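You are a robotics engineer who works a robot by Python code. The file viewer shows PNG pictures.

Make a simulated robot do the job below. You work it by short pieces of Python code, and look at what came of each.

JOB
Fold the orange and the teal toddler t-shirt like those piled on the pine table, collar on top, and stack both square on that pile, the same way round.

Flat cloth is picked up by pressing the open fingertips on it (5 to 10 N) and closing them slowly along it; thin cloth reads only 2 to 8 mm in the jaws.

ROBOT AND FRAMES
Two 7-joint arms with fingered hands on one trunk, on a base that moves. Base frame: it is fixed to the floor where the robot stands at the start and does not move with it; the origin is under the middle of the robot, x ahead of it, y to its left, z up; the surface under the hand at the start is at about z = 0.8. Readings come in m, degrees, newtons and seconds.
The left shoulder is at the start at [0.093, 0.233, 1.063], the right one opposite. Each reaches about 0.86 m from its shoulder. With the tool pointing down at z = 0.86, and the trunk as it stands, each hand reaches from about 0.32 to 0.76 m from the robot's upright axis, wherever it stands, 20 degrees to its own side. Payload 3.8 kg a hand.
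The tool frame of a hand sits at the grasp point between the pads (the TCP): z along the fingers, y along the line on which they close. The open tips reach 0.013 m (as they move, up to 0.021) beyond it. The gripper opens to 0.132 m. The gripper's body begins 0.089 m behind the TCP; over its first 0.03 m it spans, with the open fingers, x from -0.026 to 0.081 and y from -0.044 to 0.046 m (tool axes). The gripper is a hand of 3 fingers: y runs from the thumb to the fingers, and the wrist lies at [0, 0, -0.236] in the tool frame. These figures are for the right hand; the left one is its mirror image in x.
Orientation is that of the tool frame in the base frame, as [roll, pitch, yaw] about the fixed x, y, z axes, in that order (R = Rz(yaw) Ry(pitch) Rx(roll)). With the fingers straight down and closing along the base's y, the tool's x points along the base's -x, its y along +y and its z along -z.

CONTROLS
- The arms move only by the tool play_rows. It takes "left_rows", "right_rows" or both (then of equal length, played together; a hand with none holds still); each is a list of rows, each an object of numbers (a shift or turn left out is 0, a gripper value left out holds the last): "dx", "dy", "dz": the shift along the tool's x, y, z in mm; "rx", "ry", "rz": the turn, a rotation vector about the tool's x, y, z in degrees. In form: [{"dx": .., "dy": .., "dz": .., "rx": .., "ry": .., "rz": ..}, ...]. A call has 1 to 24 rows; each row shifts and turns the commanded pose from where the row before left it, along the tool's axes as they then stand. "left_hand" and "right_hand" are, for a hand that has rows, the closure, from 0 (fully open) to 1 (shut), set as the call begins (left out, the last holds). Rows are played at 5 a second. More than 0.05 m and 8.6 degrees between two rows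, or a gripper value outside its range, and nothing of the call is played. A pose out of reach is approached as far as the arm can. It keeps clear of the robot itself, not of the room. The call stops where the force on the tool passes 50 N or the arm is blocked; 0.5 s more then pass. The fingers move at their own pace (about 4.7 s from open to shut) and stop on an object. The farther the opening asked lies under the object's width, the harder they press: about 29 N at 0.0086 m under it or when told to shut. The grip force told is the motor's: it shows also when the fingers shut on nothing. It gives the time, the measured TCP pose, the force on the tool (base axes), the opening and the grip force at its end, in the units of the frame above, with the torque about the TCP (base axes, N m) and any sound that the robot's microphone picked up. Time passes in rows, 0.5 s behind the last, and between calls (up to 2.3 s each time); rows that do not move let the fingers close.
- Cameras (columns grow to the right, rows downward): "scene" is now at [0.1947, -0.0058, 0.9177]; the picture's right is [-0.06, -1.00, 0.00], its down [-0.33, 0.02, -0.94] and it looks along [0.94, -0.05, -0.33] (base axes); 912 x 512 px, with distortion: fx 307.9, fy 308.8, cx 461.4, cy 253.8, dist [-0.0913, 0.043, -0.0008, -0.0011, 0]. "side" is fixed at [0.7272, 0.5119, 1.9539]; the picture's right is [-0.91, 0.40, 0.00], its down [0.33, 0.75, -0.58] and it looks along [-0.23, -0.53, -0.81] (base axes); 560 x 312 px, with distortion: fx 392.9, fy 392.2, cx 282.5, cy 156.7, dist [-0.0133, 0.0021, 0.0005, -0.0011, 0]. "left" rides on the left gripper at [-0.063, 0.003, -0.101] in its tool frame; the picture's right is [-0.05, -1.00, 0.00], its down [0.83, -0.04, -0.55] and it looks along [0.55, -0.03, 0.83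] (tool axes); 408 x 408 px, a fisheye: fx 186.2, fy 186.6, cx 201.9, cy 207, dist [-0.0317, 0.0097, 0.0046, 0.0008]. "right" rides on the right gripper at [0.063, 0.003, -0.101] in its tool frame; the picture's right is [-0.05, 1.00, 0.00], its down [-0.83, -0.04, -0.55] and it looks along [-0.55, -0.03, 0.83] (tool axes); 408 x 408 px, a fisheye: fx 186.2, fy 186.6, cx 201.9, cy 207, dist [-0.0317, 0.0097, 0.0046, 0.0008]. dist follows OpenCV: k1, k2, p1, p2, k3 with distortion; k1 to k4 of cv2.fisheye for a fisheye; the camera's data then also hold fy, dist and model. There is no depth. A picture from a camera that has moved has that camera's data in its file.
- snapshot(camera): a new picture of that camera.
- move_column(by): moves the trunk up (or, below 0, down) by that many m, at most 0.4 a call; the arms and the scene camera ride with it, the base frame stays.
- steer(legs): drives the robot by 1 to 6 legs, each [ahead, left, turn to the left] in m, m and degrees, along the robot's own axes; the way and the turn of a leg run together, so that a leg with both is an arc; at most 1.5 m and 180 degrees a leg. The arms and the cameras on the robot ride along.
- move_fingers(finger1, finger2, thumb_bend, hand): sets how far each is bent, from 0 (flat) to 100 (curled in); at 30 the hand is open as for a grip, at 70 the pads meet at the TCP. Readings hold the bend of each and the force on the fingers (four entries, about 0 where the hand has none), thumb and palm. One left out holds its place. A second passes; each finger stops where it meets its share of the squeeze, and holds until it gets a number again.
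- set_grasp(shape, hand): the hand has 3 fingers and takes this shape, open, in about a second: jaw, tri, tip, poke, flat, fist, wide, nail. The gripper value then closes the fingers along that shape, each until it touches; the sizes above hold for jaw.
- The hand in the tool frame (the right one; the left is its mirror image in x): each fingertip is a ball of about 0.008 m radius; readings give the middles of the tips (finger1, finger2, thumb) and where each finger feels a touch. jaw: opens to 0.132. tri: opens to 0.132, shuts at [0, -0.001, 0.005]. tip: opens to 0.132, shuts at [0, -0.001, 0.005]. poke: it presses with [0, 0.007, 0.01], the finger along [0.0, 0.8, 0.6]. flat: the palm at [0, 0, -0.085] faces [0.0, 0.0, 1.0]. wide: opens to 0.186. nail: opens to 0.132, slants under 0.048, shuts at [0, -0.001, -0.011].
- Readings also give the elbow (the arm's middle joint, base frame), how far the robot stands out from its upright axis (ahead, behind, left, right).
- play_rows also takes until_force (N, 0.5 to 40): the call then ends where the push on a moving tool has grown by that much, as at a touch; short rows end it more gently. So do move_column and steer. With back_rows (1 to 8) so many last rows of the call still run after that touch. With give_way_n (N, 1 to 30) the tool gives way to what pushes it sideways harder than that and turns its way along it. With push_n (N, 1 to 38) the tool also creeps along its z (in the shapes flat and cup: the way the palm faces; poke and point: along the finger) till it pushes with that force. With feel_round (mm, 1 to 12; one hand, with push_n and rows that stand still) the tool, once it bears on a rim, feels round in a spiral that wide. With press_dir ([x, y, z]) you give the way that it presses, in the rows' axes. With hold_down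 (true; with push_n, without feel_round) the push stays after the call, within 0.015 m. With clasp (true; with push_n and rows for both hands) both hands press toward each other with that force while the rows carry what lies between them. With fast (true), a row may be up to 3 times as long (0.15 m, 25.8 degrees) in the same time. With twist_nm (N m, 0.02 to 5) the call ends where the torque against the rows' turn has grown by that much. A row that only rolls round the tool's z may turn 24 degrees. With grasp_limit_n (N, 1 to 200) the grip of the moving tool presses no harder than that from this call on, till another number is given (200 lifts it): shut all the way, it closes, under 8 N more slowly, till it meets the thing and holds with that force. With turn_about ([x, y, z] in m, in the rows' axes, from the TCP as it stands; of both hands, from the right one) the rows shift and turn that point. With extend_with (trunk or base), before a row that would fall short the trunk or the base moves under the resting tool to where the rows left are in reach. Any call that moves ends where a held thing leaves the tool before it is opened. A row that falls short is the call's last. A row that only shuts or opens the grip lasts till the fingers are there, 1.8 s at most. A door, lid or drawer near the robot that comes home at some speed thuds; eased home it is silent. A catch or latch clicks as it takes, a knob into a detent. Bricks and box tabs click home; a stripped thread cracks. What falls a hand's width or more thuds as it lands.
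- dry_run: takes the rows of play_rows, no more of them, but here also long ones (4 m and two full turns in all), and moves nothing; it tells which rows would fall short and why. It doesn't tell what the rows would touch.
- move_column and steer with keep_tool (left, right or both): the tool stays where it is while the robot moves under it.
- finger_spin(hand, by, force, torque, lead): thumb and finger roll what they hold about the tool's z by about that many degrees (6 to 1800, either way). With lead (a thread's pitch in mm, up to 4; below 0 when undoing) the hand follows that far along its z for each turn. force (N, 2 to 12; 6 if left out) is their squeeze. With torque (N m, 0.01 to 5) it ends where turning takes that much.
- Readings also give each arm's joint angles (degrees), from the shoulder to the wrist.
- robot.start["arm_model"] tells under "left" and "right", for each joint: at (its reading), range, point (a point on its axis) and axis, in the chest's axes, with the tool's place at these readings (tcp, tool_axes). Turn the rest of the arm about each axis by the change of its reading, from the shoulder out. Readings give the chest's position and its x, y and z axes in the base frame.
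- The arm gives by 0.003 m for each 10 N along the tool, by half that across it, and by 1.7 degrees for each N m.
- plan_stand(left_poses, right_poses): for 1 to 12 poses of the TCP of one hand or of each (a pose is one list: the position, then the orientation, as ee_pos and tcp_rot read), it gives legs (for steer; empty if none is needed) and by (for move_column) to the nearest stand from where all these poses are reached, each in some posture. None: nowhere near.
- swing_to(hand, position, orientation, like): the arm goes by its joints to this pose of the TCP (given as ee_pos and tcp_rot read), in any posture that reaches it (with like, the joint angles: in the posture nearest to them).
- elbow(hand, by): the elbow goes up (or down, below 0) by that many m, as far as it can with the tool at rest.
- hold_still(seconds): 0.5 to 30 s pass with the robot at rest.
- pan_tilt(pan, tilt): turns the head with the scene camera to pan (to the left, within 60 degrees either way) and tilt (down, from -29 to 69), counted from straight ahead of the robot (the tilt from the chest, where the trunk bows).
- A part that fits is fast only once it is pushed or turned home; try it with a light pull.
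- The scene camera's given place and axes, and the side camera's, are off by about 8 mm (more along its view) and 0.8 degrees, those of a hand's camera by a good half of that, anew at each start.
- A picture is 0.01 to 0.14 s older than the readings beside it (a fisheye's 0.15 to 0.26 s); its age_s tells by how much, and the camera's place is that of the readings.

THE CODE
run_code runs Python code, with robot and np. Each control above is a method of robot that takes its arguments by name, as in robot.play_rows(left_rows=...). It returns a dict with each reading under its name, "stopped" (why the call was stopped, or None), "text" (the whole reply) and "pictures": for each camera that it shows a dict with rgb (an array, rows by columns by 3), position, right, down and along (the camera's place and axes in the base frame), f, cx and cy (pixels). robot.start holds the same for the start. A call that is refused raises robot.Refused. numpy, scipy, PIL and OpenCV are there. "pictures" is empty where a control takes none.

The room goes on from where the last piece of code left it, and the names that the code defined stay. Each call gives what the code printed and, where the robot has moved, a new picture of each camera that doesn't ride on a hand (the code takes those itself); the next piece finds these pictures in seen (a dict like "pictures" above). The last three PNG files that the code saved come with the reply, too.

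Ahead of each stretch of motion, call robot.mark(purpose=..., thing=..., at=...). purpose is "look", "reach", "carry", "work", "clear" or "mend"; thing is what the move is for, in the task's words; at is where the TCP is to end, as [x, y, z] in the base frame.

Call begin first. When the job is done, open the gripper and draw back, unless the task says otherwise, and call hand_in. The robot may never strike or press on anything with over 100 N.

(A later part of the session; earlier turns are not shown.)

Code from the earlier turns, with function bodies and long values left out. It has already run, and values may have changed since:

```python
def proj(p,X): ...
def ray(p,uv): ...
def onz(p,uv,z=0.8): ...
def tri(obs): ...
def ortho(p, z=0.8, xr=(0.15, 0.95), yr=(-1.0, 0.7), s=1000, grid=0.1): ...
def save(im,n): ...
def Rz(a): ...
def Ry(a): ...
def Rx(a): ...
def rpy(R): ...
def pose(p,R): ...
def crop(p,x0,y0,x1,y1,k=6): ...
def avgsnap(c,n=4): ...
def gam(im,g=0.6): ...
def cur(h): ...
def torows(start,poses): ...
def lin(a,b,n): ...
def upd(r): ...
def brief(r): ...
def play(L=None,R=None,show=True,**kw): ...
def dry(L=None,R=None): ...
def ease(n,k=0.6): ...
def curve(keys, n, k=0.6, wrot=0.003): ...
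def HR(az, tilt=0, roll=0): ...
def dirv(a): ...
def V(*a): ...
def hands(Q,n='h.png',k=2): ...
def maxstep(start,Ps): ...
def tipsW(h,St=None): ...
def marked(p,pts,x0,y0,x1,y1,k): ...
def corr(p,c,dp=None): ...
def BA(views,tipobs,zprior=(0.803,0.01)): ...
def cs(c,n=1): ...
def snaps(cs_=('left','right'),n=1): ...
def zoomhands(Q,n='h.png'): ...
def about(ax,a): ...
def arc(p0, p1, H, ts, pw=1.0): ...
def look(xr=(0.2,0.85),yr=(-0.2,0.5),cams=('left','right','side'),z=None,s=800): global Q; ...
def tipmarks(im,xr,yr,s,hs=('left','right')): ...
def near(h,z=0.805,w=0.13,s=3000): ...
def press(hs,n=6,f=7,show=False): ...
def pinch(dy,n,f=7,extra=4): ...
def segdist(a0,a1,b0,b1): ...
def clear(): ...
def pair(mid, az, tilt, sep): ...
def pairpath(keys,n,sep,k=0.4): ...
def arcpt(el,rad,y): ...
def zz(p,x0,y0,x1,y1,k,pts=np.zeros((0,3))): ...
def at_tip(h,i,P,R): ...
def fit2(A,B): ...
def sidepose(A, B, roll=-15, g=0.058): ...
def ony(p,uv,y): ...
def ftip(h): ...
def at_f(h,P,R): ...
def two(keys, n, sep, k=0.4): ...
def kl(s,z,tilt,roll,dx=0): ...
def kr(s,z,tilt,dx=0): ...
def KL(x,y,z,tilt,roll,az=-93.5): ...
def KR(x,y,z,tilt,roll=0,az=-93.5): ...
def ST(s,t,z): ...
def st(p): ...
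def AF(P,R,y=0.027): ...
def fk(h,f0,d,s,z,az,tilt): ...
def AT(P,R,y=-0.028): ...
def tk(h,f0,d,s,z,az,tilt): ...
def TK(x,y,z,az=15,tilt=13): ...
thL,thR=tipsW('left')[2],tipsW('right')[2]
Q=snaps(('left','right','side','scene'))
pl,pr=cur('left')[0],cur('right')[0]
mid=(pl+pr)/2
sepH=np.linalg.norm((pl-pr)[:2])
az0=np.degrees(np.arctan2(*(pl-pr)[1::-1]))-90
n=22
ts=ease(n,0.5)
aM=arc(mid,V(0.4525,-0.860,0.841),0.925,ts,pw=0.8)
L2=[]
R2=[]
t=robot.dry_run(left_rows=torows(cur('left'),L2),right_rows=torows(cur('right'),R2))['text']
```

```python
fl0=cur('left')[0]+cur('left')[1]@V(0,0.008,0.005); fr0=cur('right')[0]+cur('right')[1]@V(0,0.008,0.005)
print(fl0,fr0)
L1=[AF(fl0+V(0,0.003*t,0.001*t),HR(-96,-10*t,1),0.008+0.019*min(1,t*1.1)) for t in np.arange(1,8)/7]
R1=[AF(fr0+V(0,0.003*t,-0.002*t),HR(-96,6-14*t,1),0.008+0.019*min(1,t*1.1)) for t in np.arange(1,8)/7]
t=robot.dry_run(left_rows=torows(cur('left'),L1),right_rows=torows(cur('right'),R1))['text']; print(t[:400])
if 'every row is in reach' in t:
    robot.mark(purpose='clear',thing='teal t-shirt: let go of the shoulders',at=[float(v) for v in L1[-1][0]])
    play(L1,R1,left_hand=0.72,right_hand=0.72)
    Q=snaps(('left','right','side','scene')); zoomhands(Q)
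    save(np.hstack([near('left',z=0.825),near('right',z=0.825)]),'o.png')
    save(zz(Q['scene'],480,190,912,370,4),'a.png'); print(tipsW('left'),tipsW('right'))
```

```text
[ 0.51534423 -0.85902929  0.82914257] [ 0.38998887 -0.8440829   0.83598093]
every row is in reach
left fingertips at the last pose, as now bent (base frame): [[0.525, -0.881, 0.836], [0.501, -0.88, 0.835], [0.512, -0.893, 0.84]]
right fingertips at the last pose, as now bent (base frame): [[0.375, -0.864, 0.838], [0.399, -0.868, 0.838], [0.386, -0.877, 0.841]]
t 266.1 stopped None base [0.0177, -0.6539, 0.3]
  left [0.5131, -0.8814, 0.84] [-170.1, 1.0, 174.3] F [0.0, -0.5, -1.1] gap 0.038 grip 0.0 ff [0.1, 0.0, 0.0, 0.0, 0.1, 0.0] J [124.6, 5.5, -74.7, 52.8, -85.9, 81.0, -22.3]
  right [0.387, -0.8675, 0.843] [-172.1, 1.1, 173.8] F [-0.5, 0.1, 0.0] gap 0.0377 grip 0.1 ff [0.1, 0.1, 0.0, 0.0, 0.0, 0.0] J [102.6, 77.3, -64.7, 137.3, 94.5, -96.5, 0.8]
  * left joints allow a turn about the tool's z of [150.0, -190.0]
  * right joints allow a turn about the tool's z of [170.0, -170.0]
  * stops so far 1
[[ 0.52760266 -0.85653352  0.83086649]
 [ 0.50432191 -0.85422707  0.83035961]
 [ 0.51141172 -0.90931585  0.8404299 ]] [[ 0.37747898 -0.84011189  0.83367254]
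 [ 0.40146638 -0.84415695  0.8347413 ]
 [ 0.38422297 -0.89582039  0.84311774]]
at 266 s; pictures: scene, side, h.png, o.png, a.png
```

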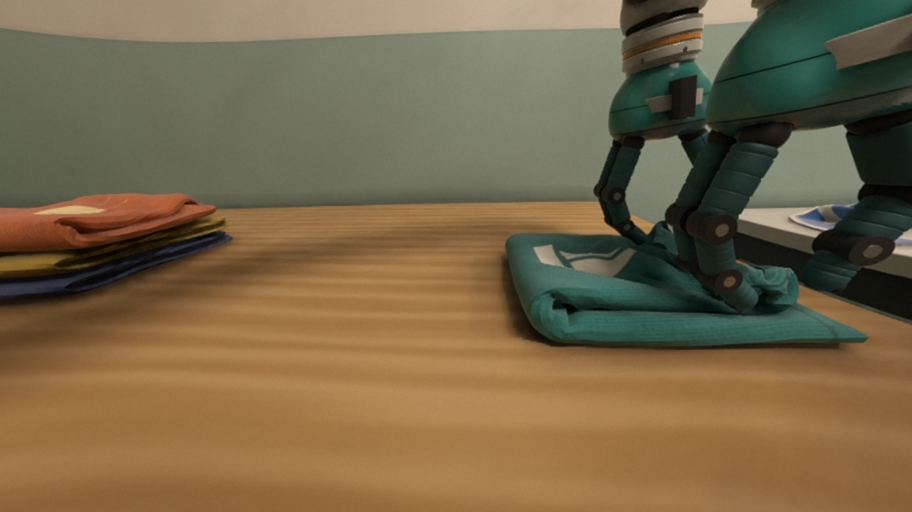

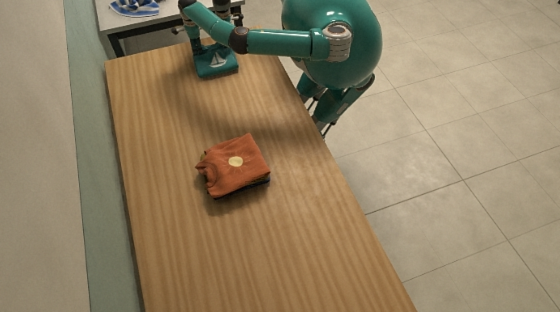

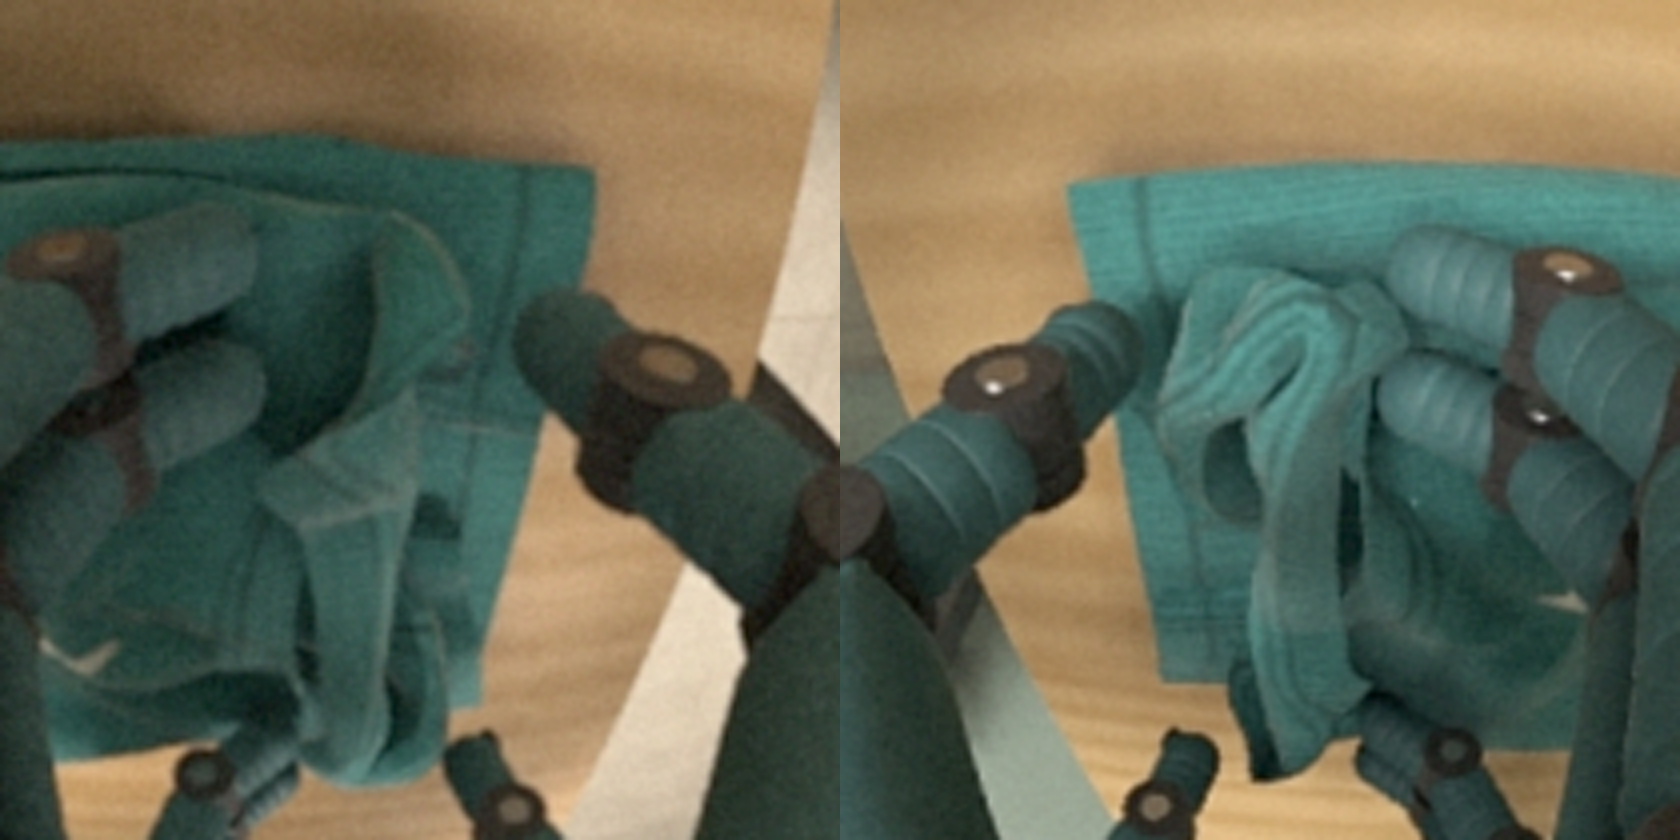

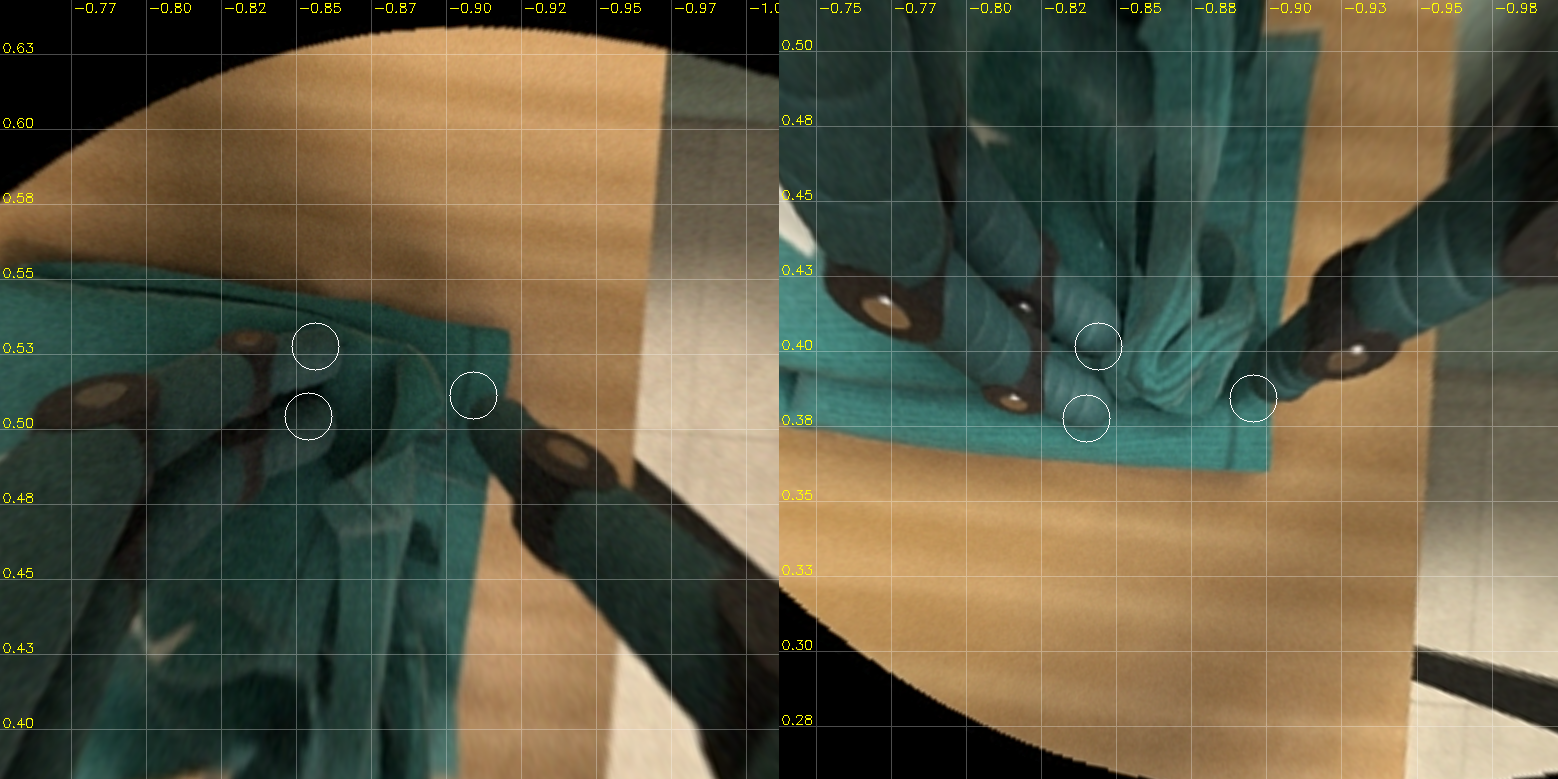

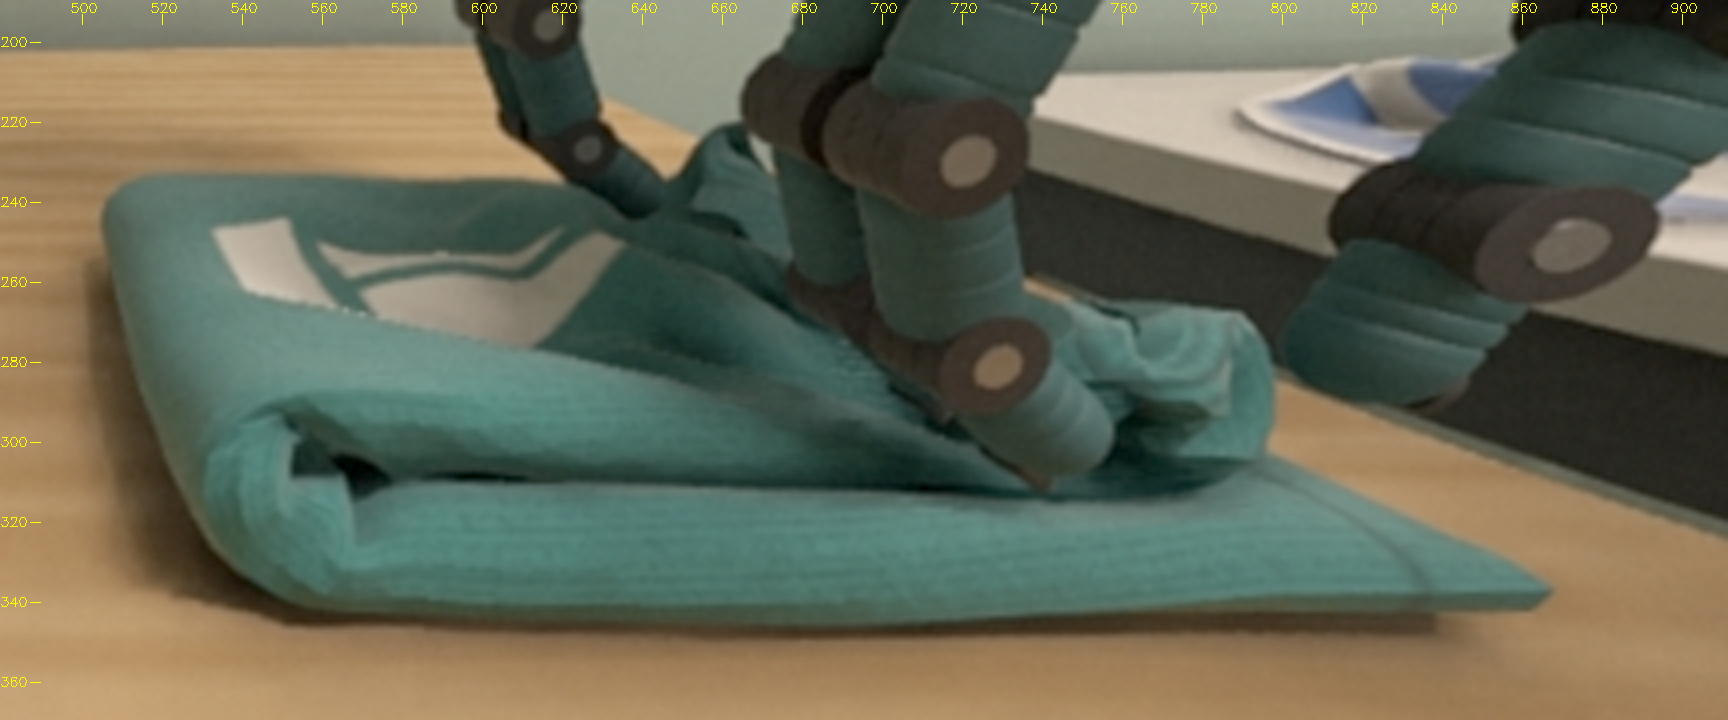

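```python
fl,fr=ftip('left'),ftip('right')
def FK(h,x,y,z,tilt,roll=1): return at_f(h,V(x,y,z),HR(-96,tilt,roll))
L2=curve([cur('left'),FK('left',0.509,-0.878,0.8325,-14),FK('left',0.503,-0.905,0.832,-18),FK('left',0.501,-0.932,0.831,-22),FK('left',0.501,-0.942,0.85,-24),FK('left',0.51,-0.90,0.895,-16)],13,0.3)
R2=curve([cur('right'),FK('right',0.391,-0.862,0.8365,-12),FK('right',0.391,-0.89,0.836,-15),FK('right',0.389,-0.918,0.835,-18),FK('right',0.388,-0.928,0.853,-19),FK('right',0.392,-0.888,0.897,-12)],13,0.3)
t=robot.dry_run(left_rows=torows(cur('left'),L2),right_rows=torows(cur('right'),R2))['text']; print(t[:400])
if 'every row is in reach' in t:
    robot.mark(purpose='work',thing='teal t-shirt: smooth the collar',at=[float(v) for v in L2[-1][0]])
    play(L2,R2)
    look((0.3,0.62),(-0.98,-0.6),cams=('left','right'),s=2000,z=0.82)
    save(zz(Q['scene'],480,190,912,370,4),'a.png')
```

```text
every row is in reach
left fingertips at the last pose, as now bent (base frame): [[0.522, -0.902, 0.895], [0.498, -0.899, 0.894], [0.504, -0.953, 0.911]]
right fingertips at the last pose, as now bent (base frame): [[0.38, -0.886, 0.897], [0.404, -0.889, 0.897], [0.387, -0.941, 0.909]]
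t 269.2 stopped None base [0.0177, -0.6539, 0.3]
  left [0.5073, -0.9248, 0.907] [-163.8, 1.0, 174.4] F [0.0, -0.9, -1.3] gap 0.038 grip 0.0 ff [0.1, 0.0, 0.1, 0.1, 0.0, 0.0] J [130.3, 1.5, -69.0, 44.2, -82.6, 81.5, -25.2]
  right [0.3897, -0.9126, 0.907] [-167.8, 0.9, 174.5] F [-0.5, -0.2, -0.2] gap 0.0377 grip 0.1 ff [0.0, 0.1, 0.1, 0.1, 0.0, 0.1] J [108.5, 84.7, -60.8, 135.0, 103.6, -104.3, -7.3]
  * left joints allow a turn about the tool's z of [140.0, -200.0]
  * right joints allow a turn about the tool's z of [180.0, -160.0]
  * stops so far 1
at 269 s; pictures: scene, side, h.png, o.png, a.png
```

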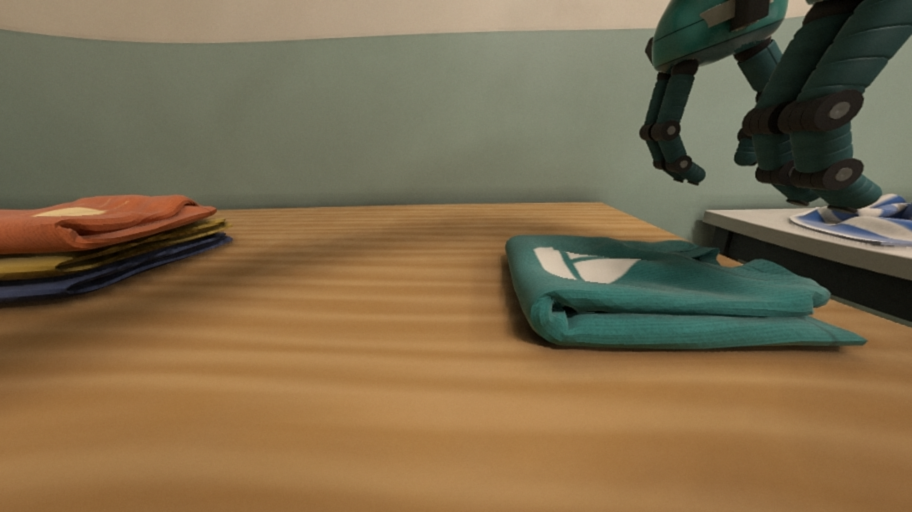

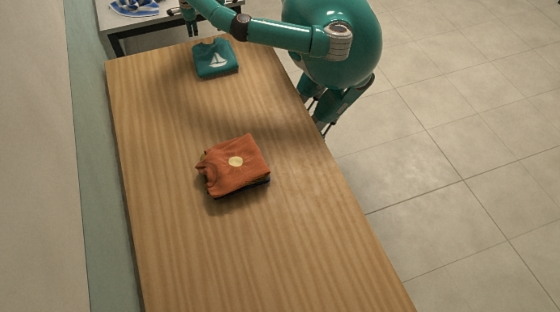

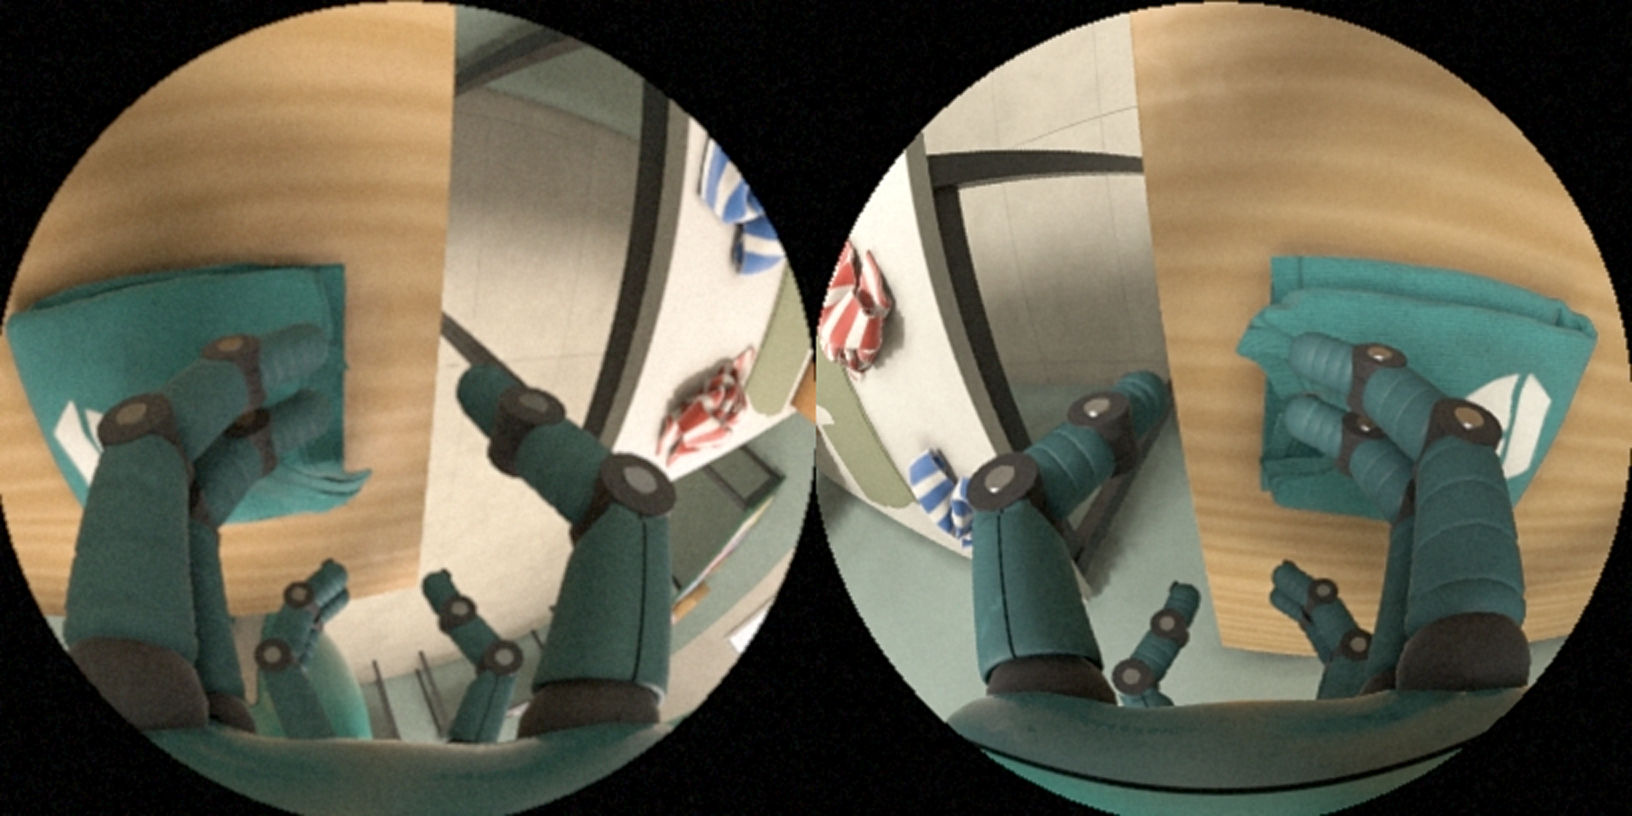

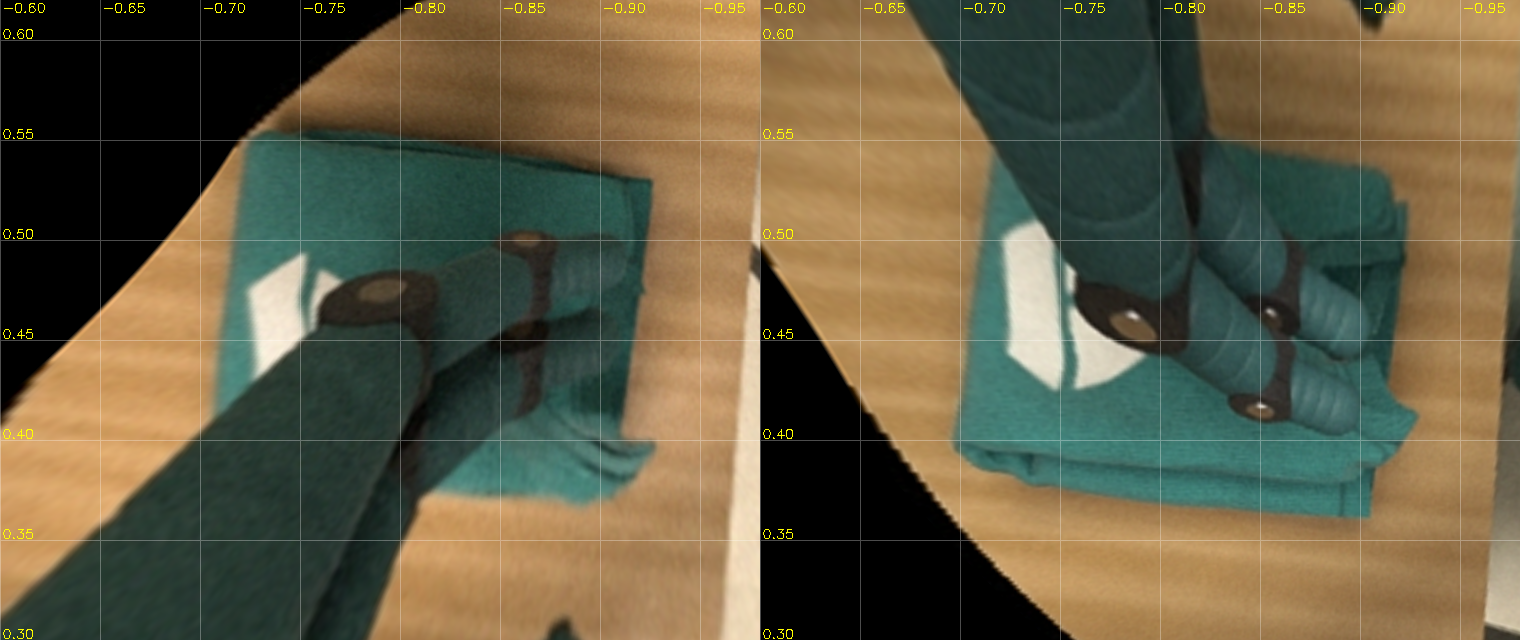

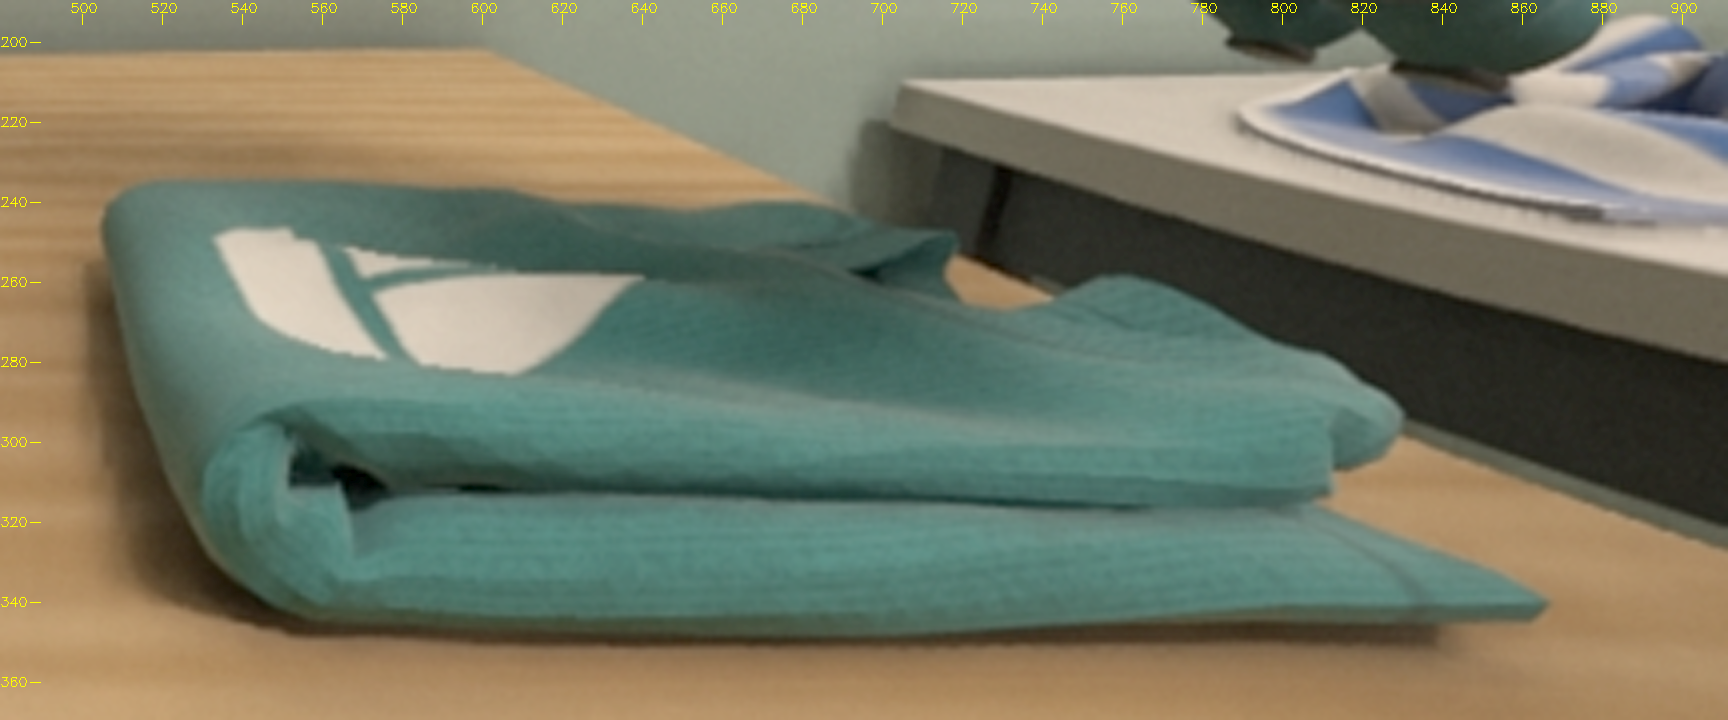

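```python
L2=curve([cur('left'),(V(0.522,-0.80,0.905),HR(-96.5,-8,0)),(V(0.530,-0.726,0.868),HR(-97,-4,-1))],10,0.6)
R2=curve([cur('right'),(V(0.403,-0.785,0.905),HR(-96.5,-7,1)),(V(0.412,-0.708,0.87),HR(-97,-4,1))],10,0.6)
t=robot.dry_run(left_rows=torows(cur('left'),L2),right_rows=torows(cur('right'),R2))['text']; print(t[:400])
if 'every row is in reach' in t:
    robot.mark(purpose='reach',thing='folded teal t-shirt: its fold end',at=[float(v) for v in L2[-1][0]])
    play(L2,R2,left_hand=0.63,right_hand=0.63); print(clear())
    look((0.3,0.62),(-0.98,-0.6),cams=('left','right'),s=2000,z=0.825)
    save(np.hstack([near('left',z=0.822),near('right',z=0.822)]),'a.png')
```

```text
every row is in reach
left fingertips at the last pose, as now bent (base frame): [[0.545, -0.701, 0.861], [0.521, -0.698, 0.862], [0.527, -0.754, 0.866]]
right fingertips at the last pose, as now bent (base frame): [[0.404, -0.68, 0.864], [0.427, -0.683, 0.864], [0.409, -0.736, 0.869]]
t 271.7 stopped None base [0.0177, -0.654, 0.3]
  left [0.5304, -0.7259, 0.8681] [-175.9, -0.9, 172.7] F [0.3, -0.3, -0.9] gap 0.0487 grip 0.0 ff [0.0, 0.0, 0.1, 0.0, 0.0, 0.0] J [121.4, 30.0, -73.5, 79.0, -83.6, 89.6, -21.8]
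  right [0.4124, -0.7077, 0.8701] [-175.9, 0.9, 173.1] F [-0.1, -0.4, 0.1] gap 0.0481 grip 0.0 ff [0.1, 0.1, 0.0, 0.1, 0.0, 0.0] J [115.7, 49.1, -68.7, 119.9, 97.1, -97.4, 14.1]
  * left joints allow a turn about the tool's z of [150.0, -230.0]
  * right joints allow a turn about the tool's z of [160.0, -180.0]
  * stops so far 1
elbows {'left': array([ 0.433 , -0.4301,  1.0858]), 'right': array([ 0.4179, -0.989 ,  1.0851])} fore-fore 0.111
None
at 272 s; pictures: scene, side, h.png, o.png, a.png
```

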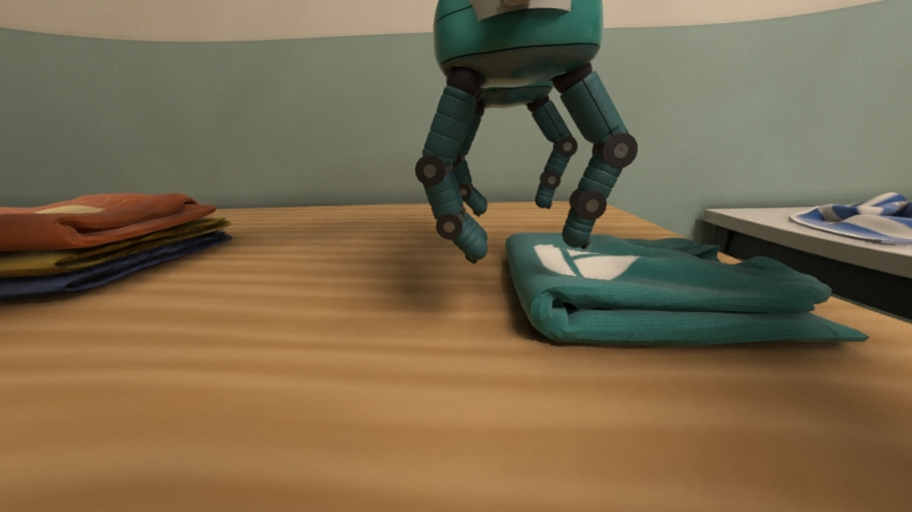

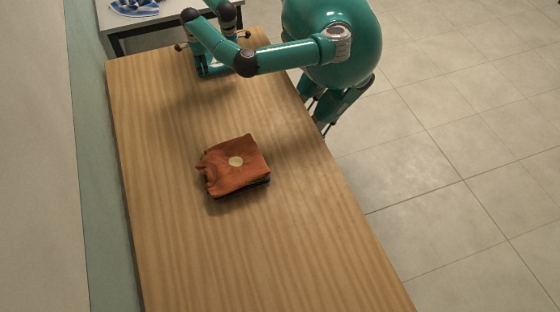

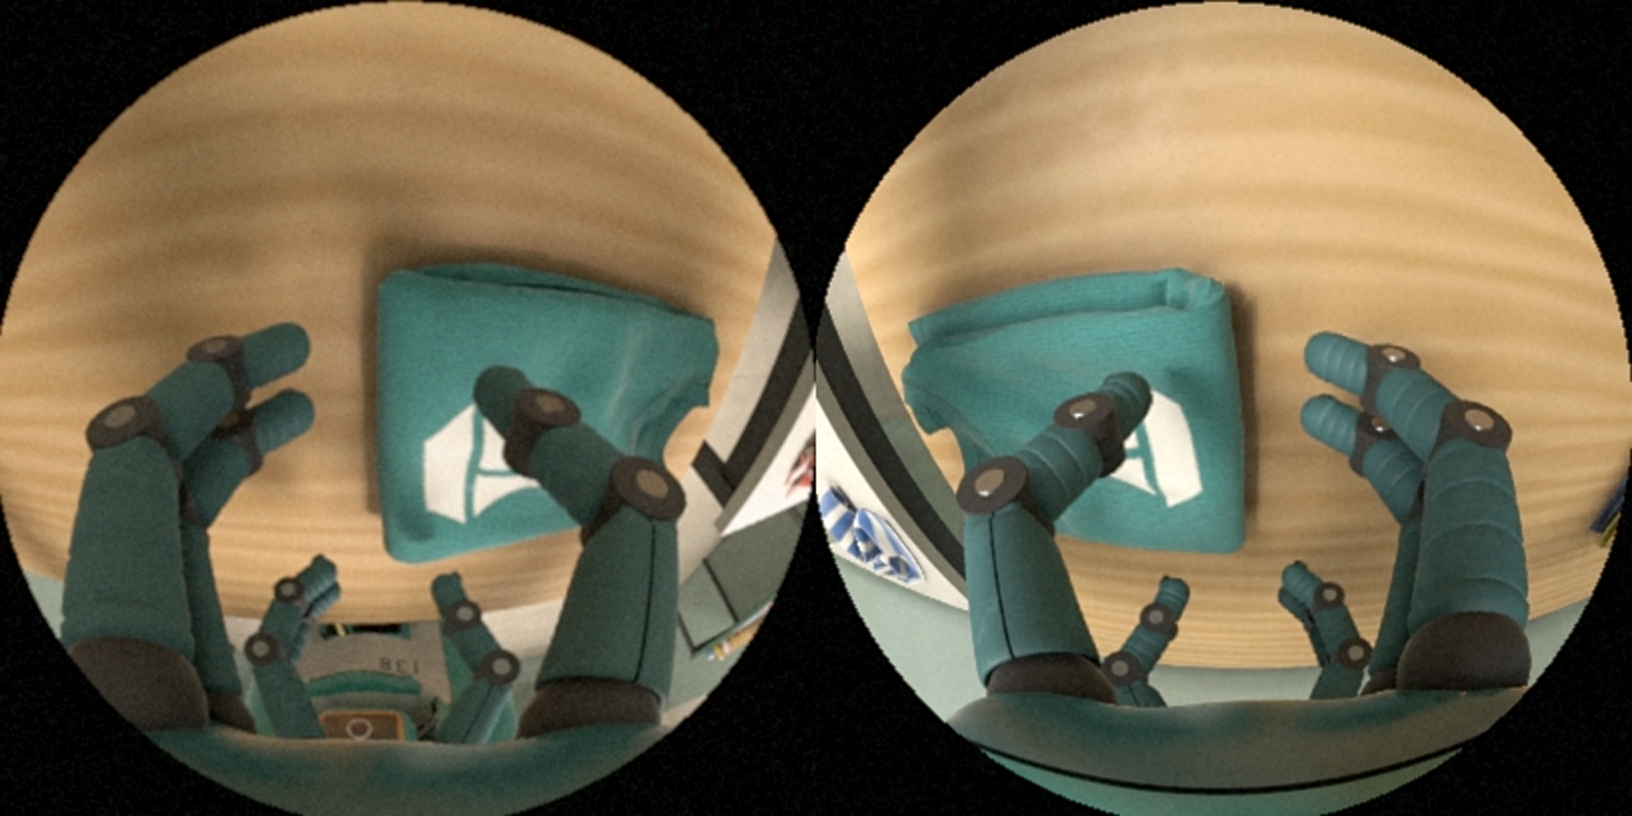

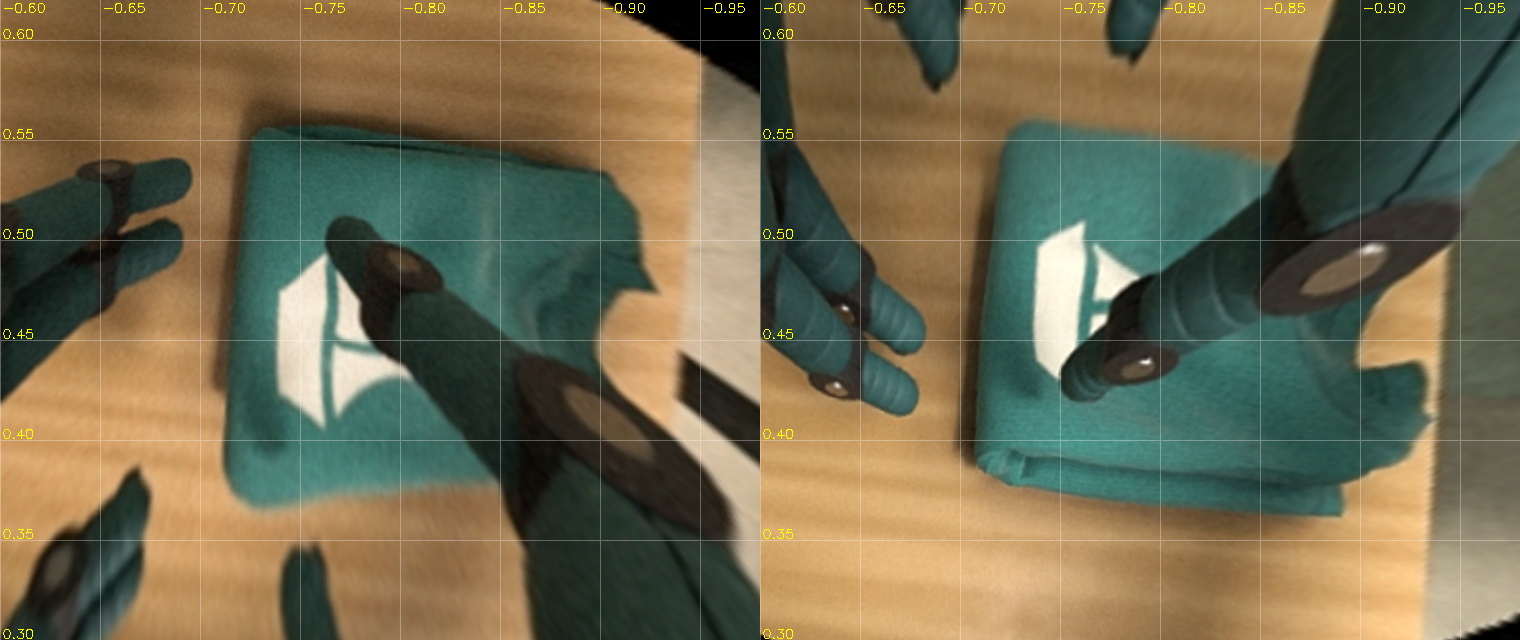

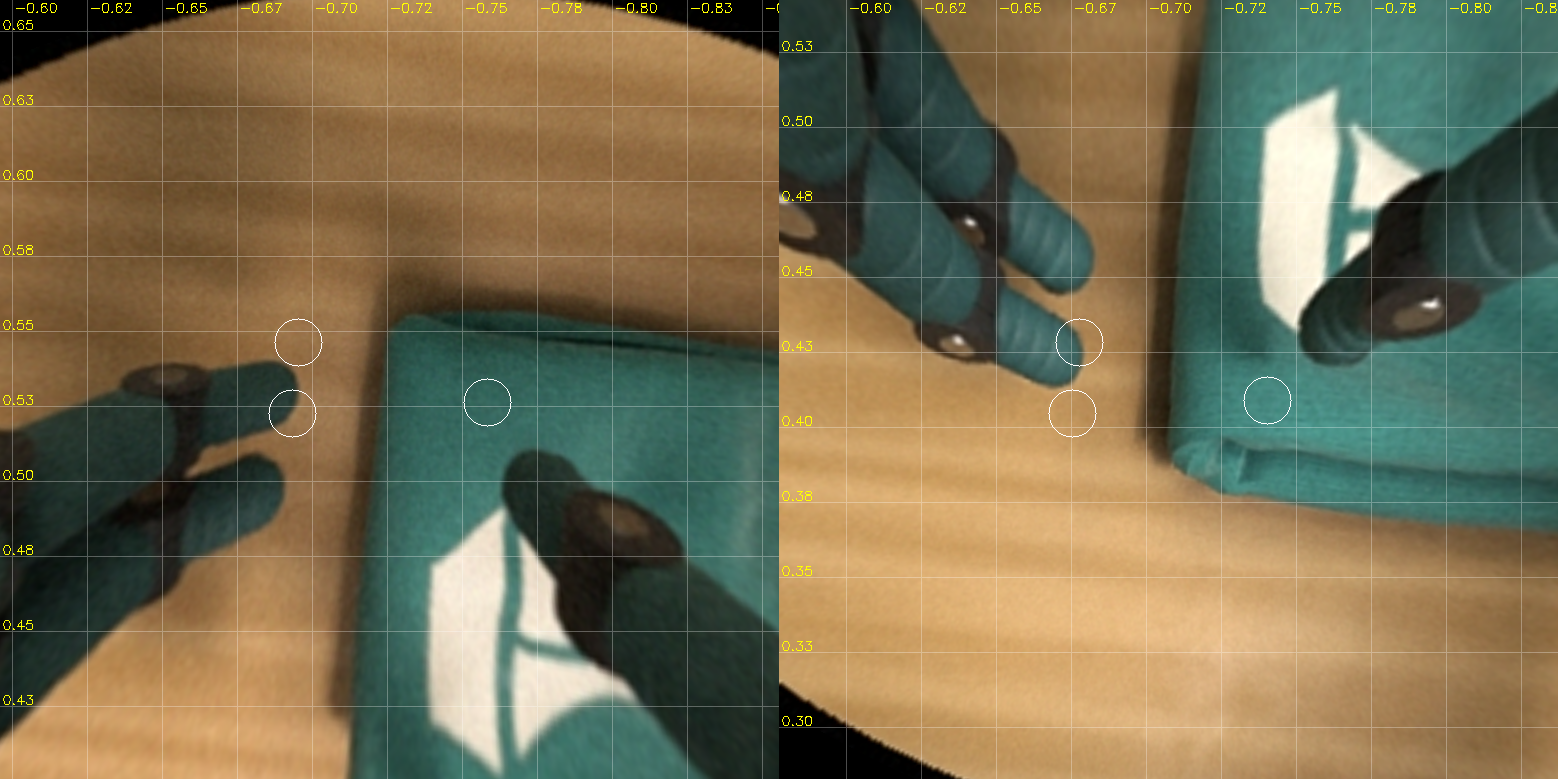

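```python
L2=curve([cur('left'),(V(0.5295,-0.730,0.8225),HR(-97,-4,-1))],6,0.7)
R2=curve([cur('right'),(V(0.4115,-0.714,0.8255),HR(-97,-4,1))],6,0.7)
robot.mark(purpose='reach',thing='folded teal t-shirt: pinch its fold end',at=[0.527,-0.75,0.816])
play(L2,R2,show=False)
press(('left','right'),5,show=True); print(tipsW('left'),tipsW('right'))
Q=snaps(('left','right','side','scene')); zoomhands(Q)
save(zz(Q['scene'],400,190,912,370,3),'a.png')
```

```text
t 274.7 stopped None base [0.0177, -0.654, 0.3]
  left [0.529, -0.7313, 0.8147] [-175.5, -0.8, 173.1] F [-0.5, 0.8, 7.4] gap 0.0487 grip 0.0 ff [0.8, 0.1, 0.0, 0.0, 0.0, 0.0] J [116.8, 28.2, -75.9, 79.0, -87.5, 84.9, -21.2]
  right [0.4109, -0.7142, 0.8194] [-176.1, 1.1, 173.1] F [0.4, -0.2, 3.9] gap 0.0484 grip 0.1 ff [0.0, 0.0, 0.1, 0.0, 0.0, 0.0] J [110.1, 49.2, -72.1, 121.8, 89.8, -94.1, 14.1]
  * left_mean force [-0.16, 0.19, 3.31]
  * left_touch [[-0.015, 0.0323, 0.0138], None, None]
  * right_mean force [0.29, -0.05, 2.16]
  * left joints allow a turn about the tool's z of [150.0, -190.0]
  * right joints allow a turn about the tool's z of [160.0, -180.0]
  * stops so far 1
[[ 0.5444803  -0.70072355  0.80708547]
 [ 0.52103177 -0.69889806  0.80739235]
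 [ 0.52513503 -0.76389292  0.81316916]] [[ 0.40294015 -0.68215823  0.81155681]
 [ 0.4268368  -0.68446076  0.81177725]
 [ 0.40699947 -0.74837861  0.81763978]]
at 275 s; pictures: scene, side, h.png, a.png
```

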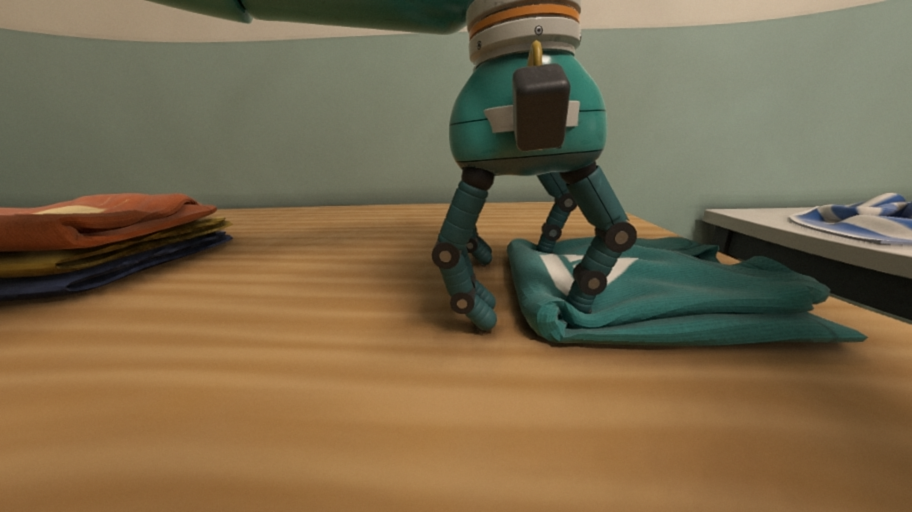

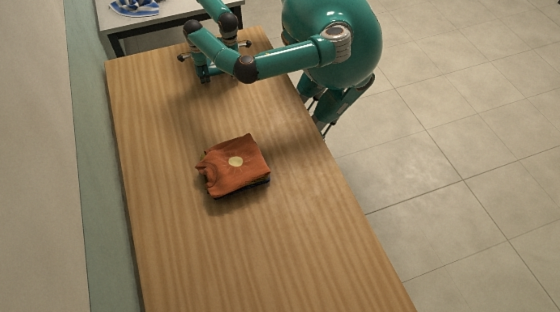

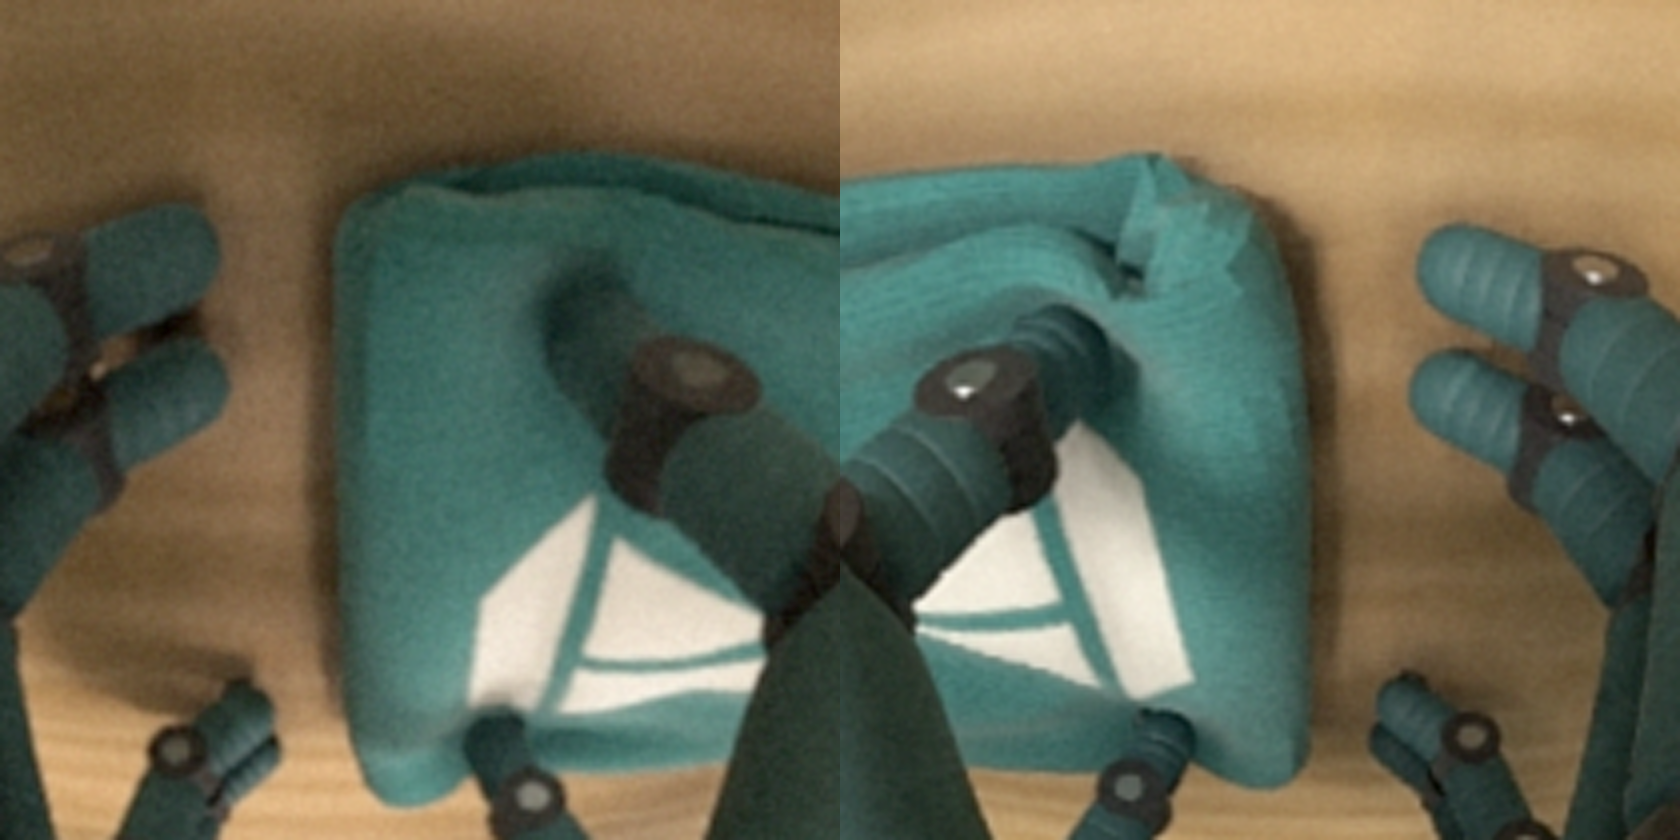

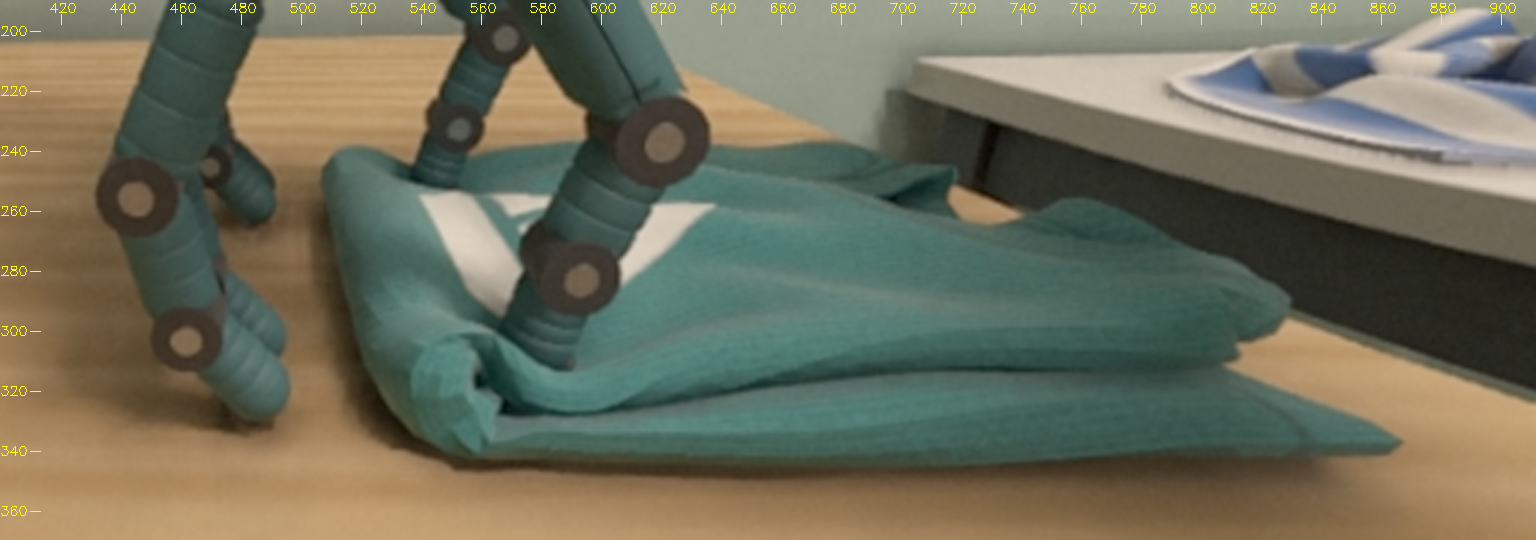

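```python
pinch({'left':-19,'right':-19},8,f=6)
Q=snaps(('left','right','side','scene')); zoomhands(Q)
save(zz(Q['scene'],400,190,912,370,3),'a.png')
save(np.hstack([near('left',z=0.822),near('right',z=0.822)]),'o.png')
```

```text
t 277.6 stopped None base [0.0177, -0.654, 0.3]
  left [0.5267, -0.7501, 0.8166] [-175.8, -1.3, 173.1] F [-0.8, 0.6, 5.0] gap 0.0041 grip 29.1 ff [0.1, 0.1, 0.1, 0.0, 0.0, 0.1] J [117.9, 24.8, -75.9, 75.3, -87.0, 85.5, -21.3]
  right [0.4095, -0.7331, 0.8203] [-176.2, 1.1, 173.1] F [0.9, 0.2, 4.6] gap 0.0061 grip 29.0 ff [0.0, 0.0, 0.1, 0.0, 0.0, 0.1] J [109.1, 52.8, -71.5, 124.4, 89.9, -93.9, 13.0]
  * left_mean force [-0.52, 1.19, 5.98]
  * right_mean force [0.82, 1.17, 5.51]
  * left joints allow a turn about the tool's z of [150.0, -190.0]
  * right joints allow a turn about the tool's z of [160.0, -180.0]
  * stops so far 1
at 278 s; pictures: scene, side, h.png, a.png, o.png
```

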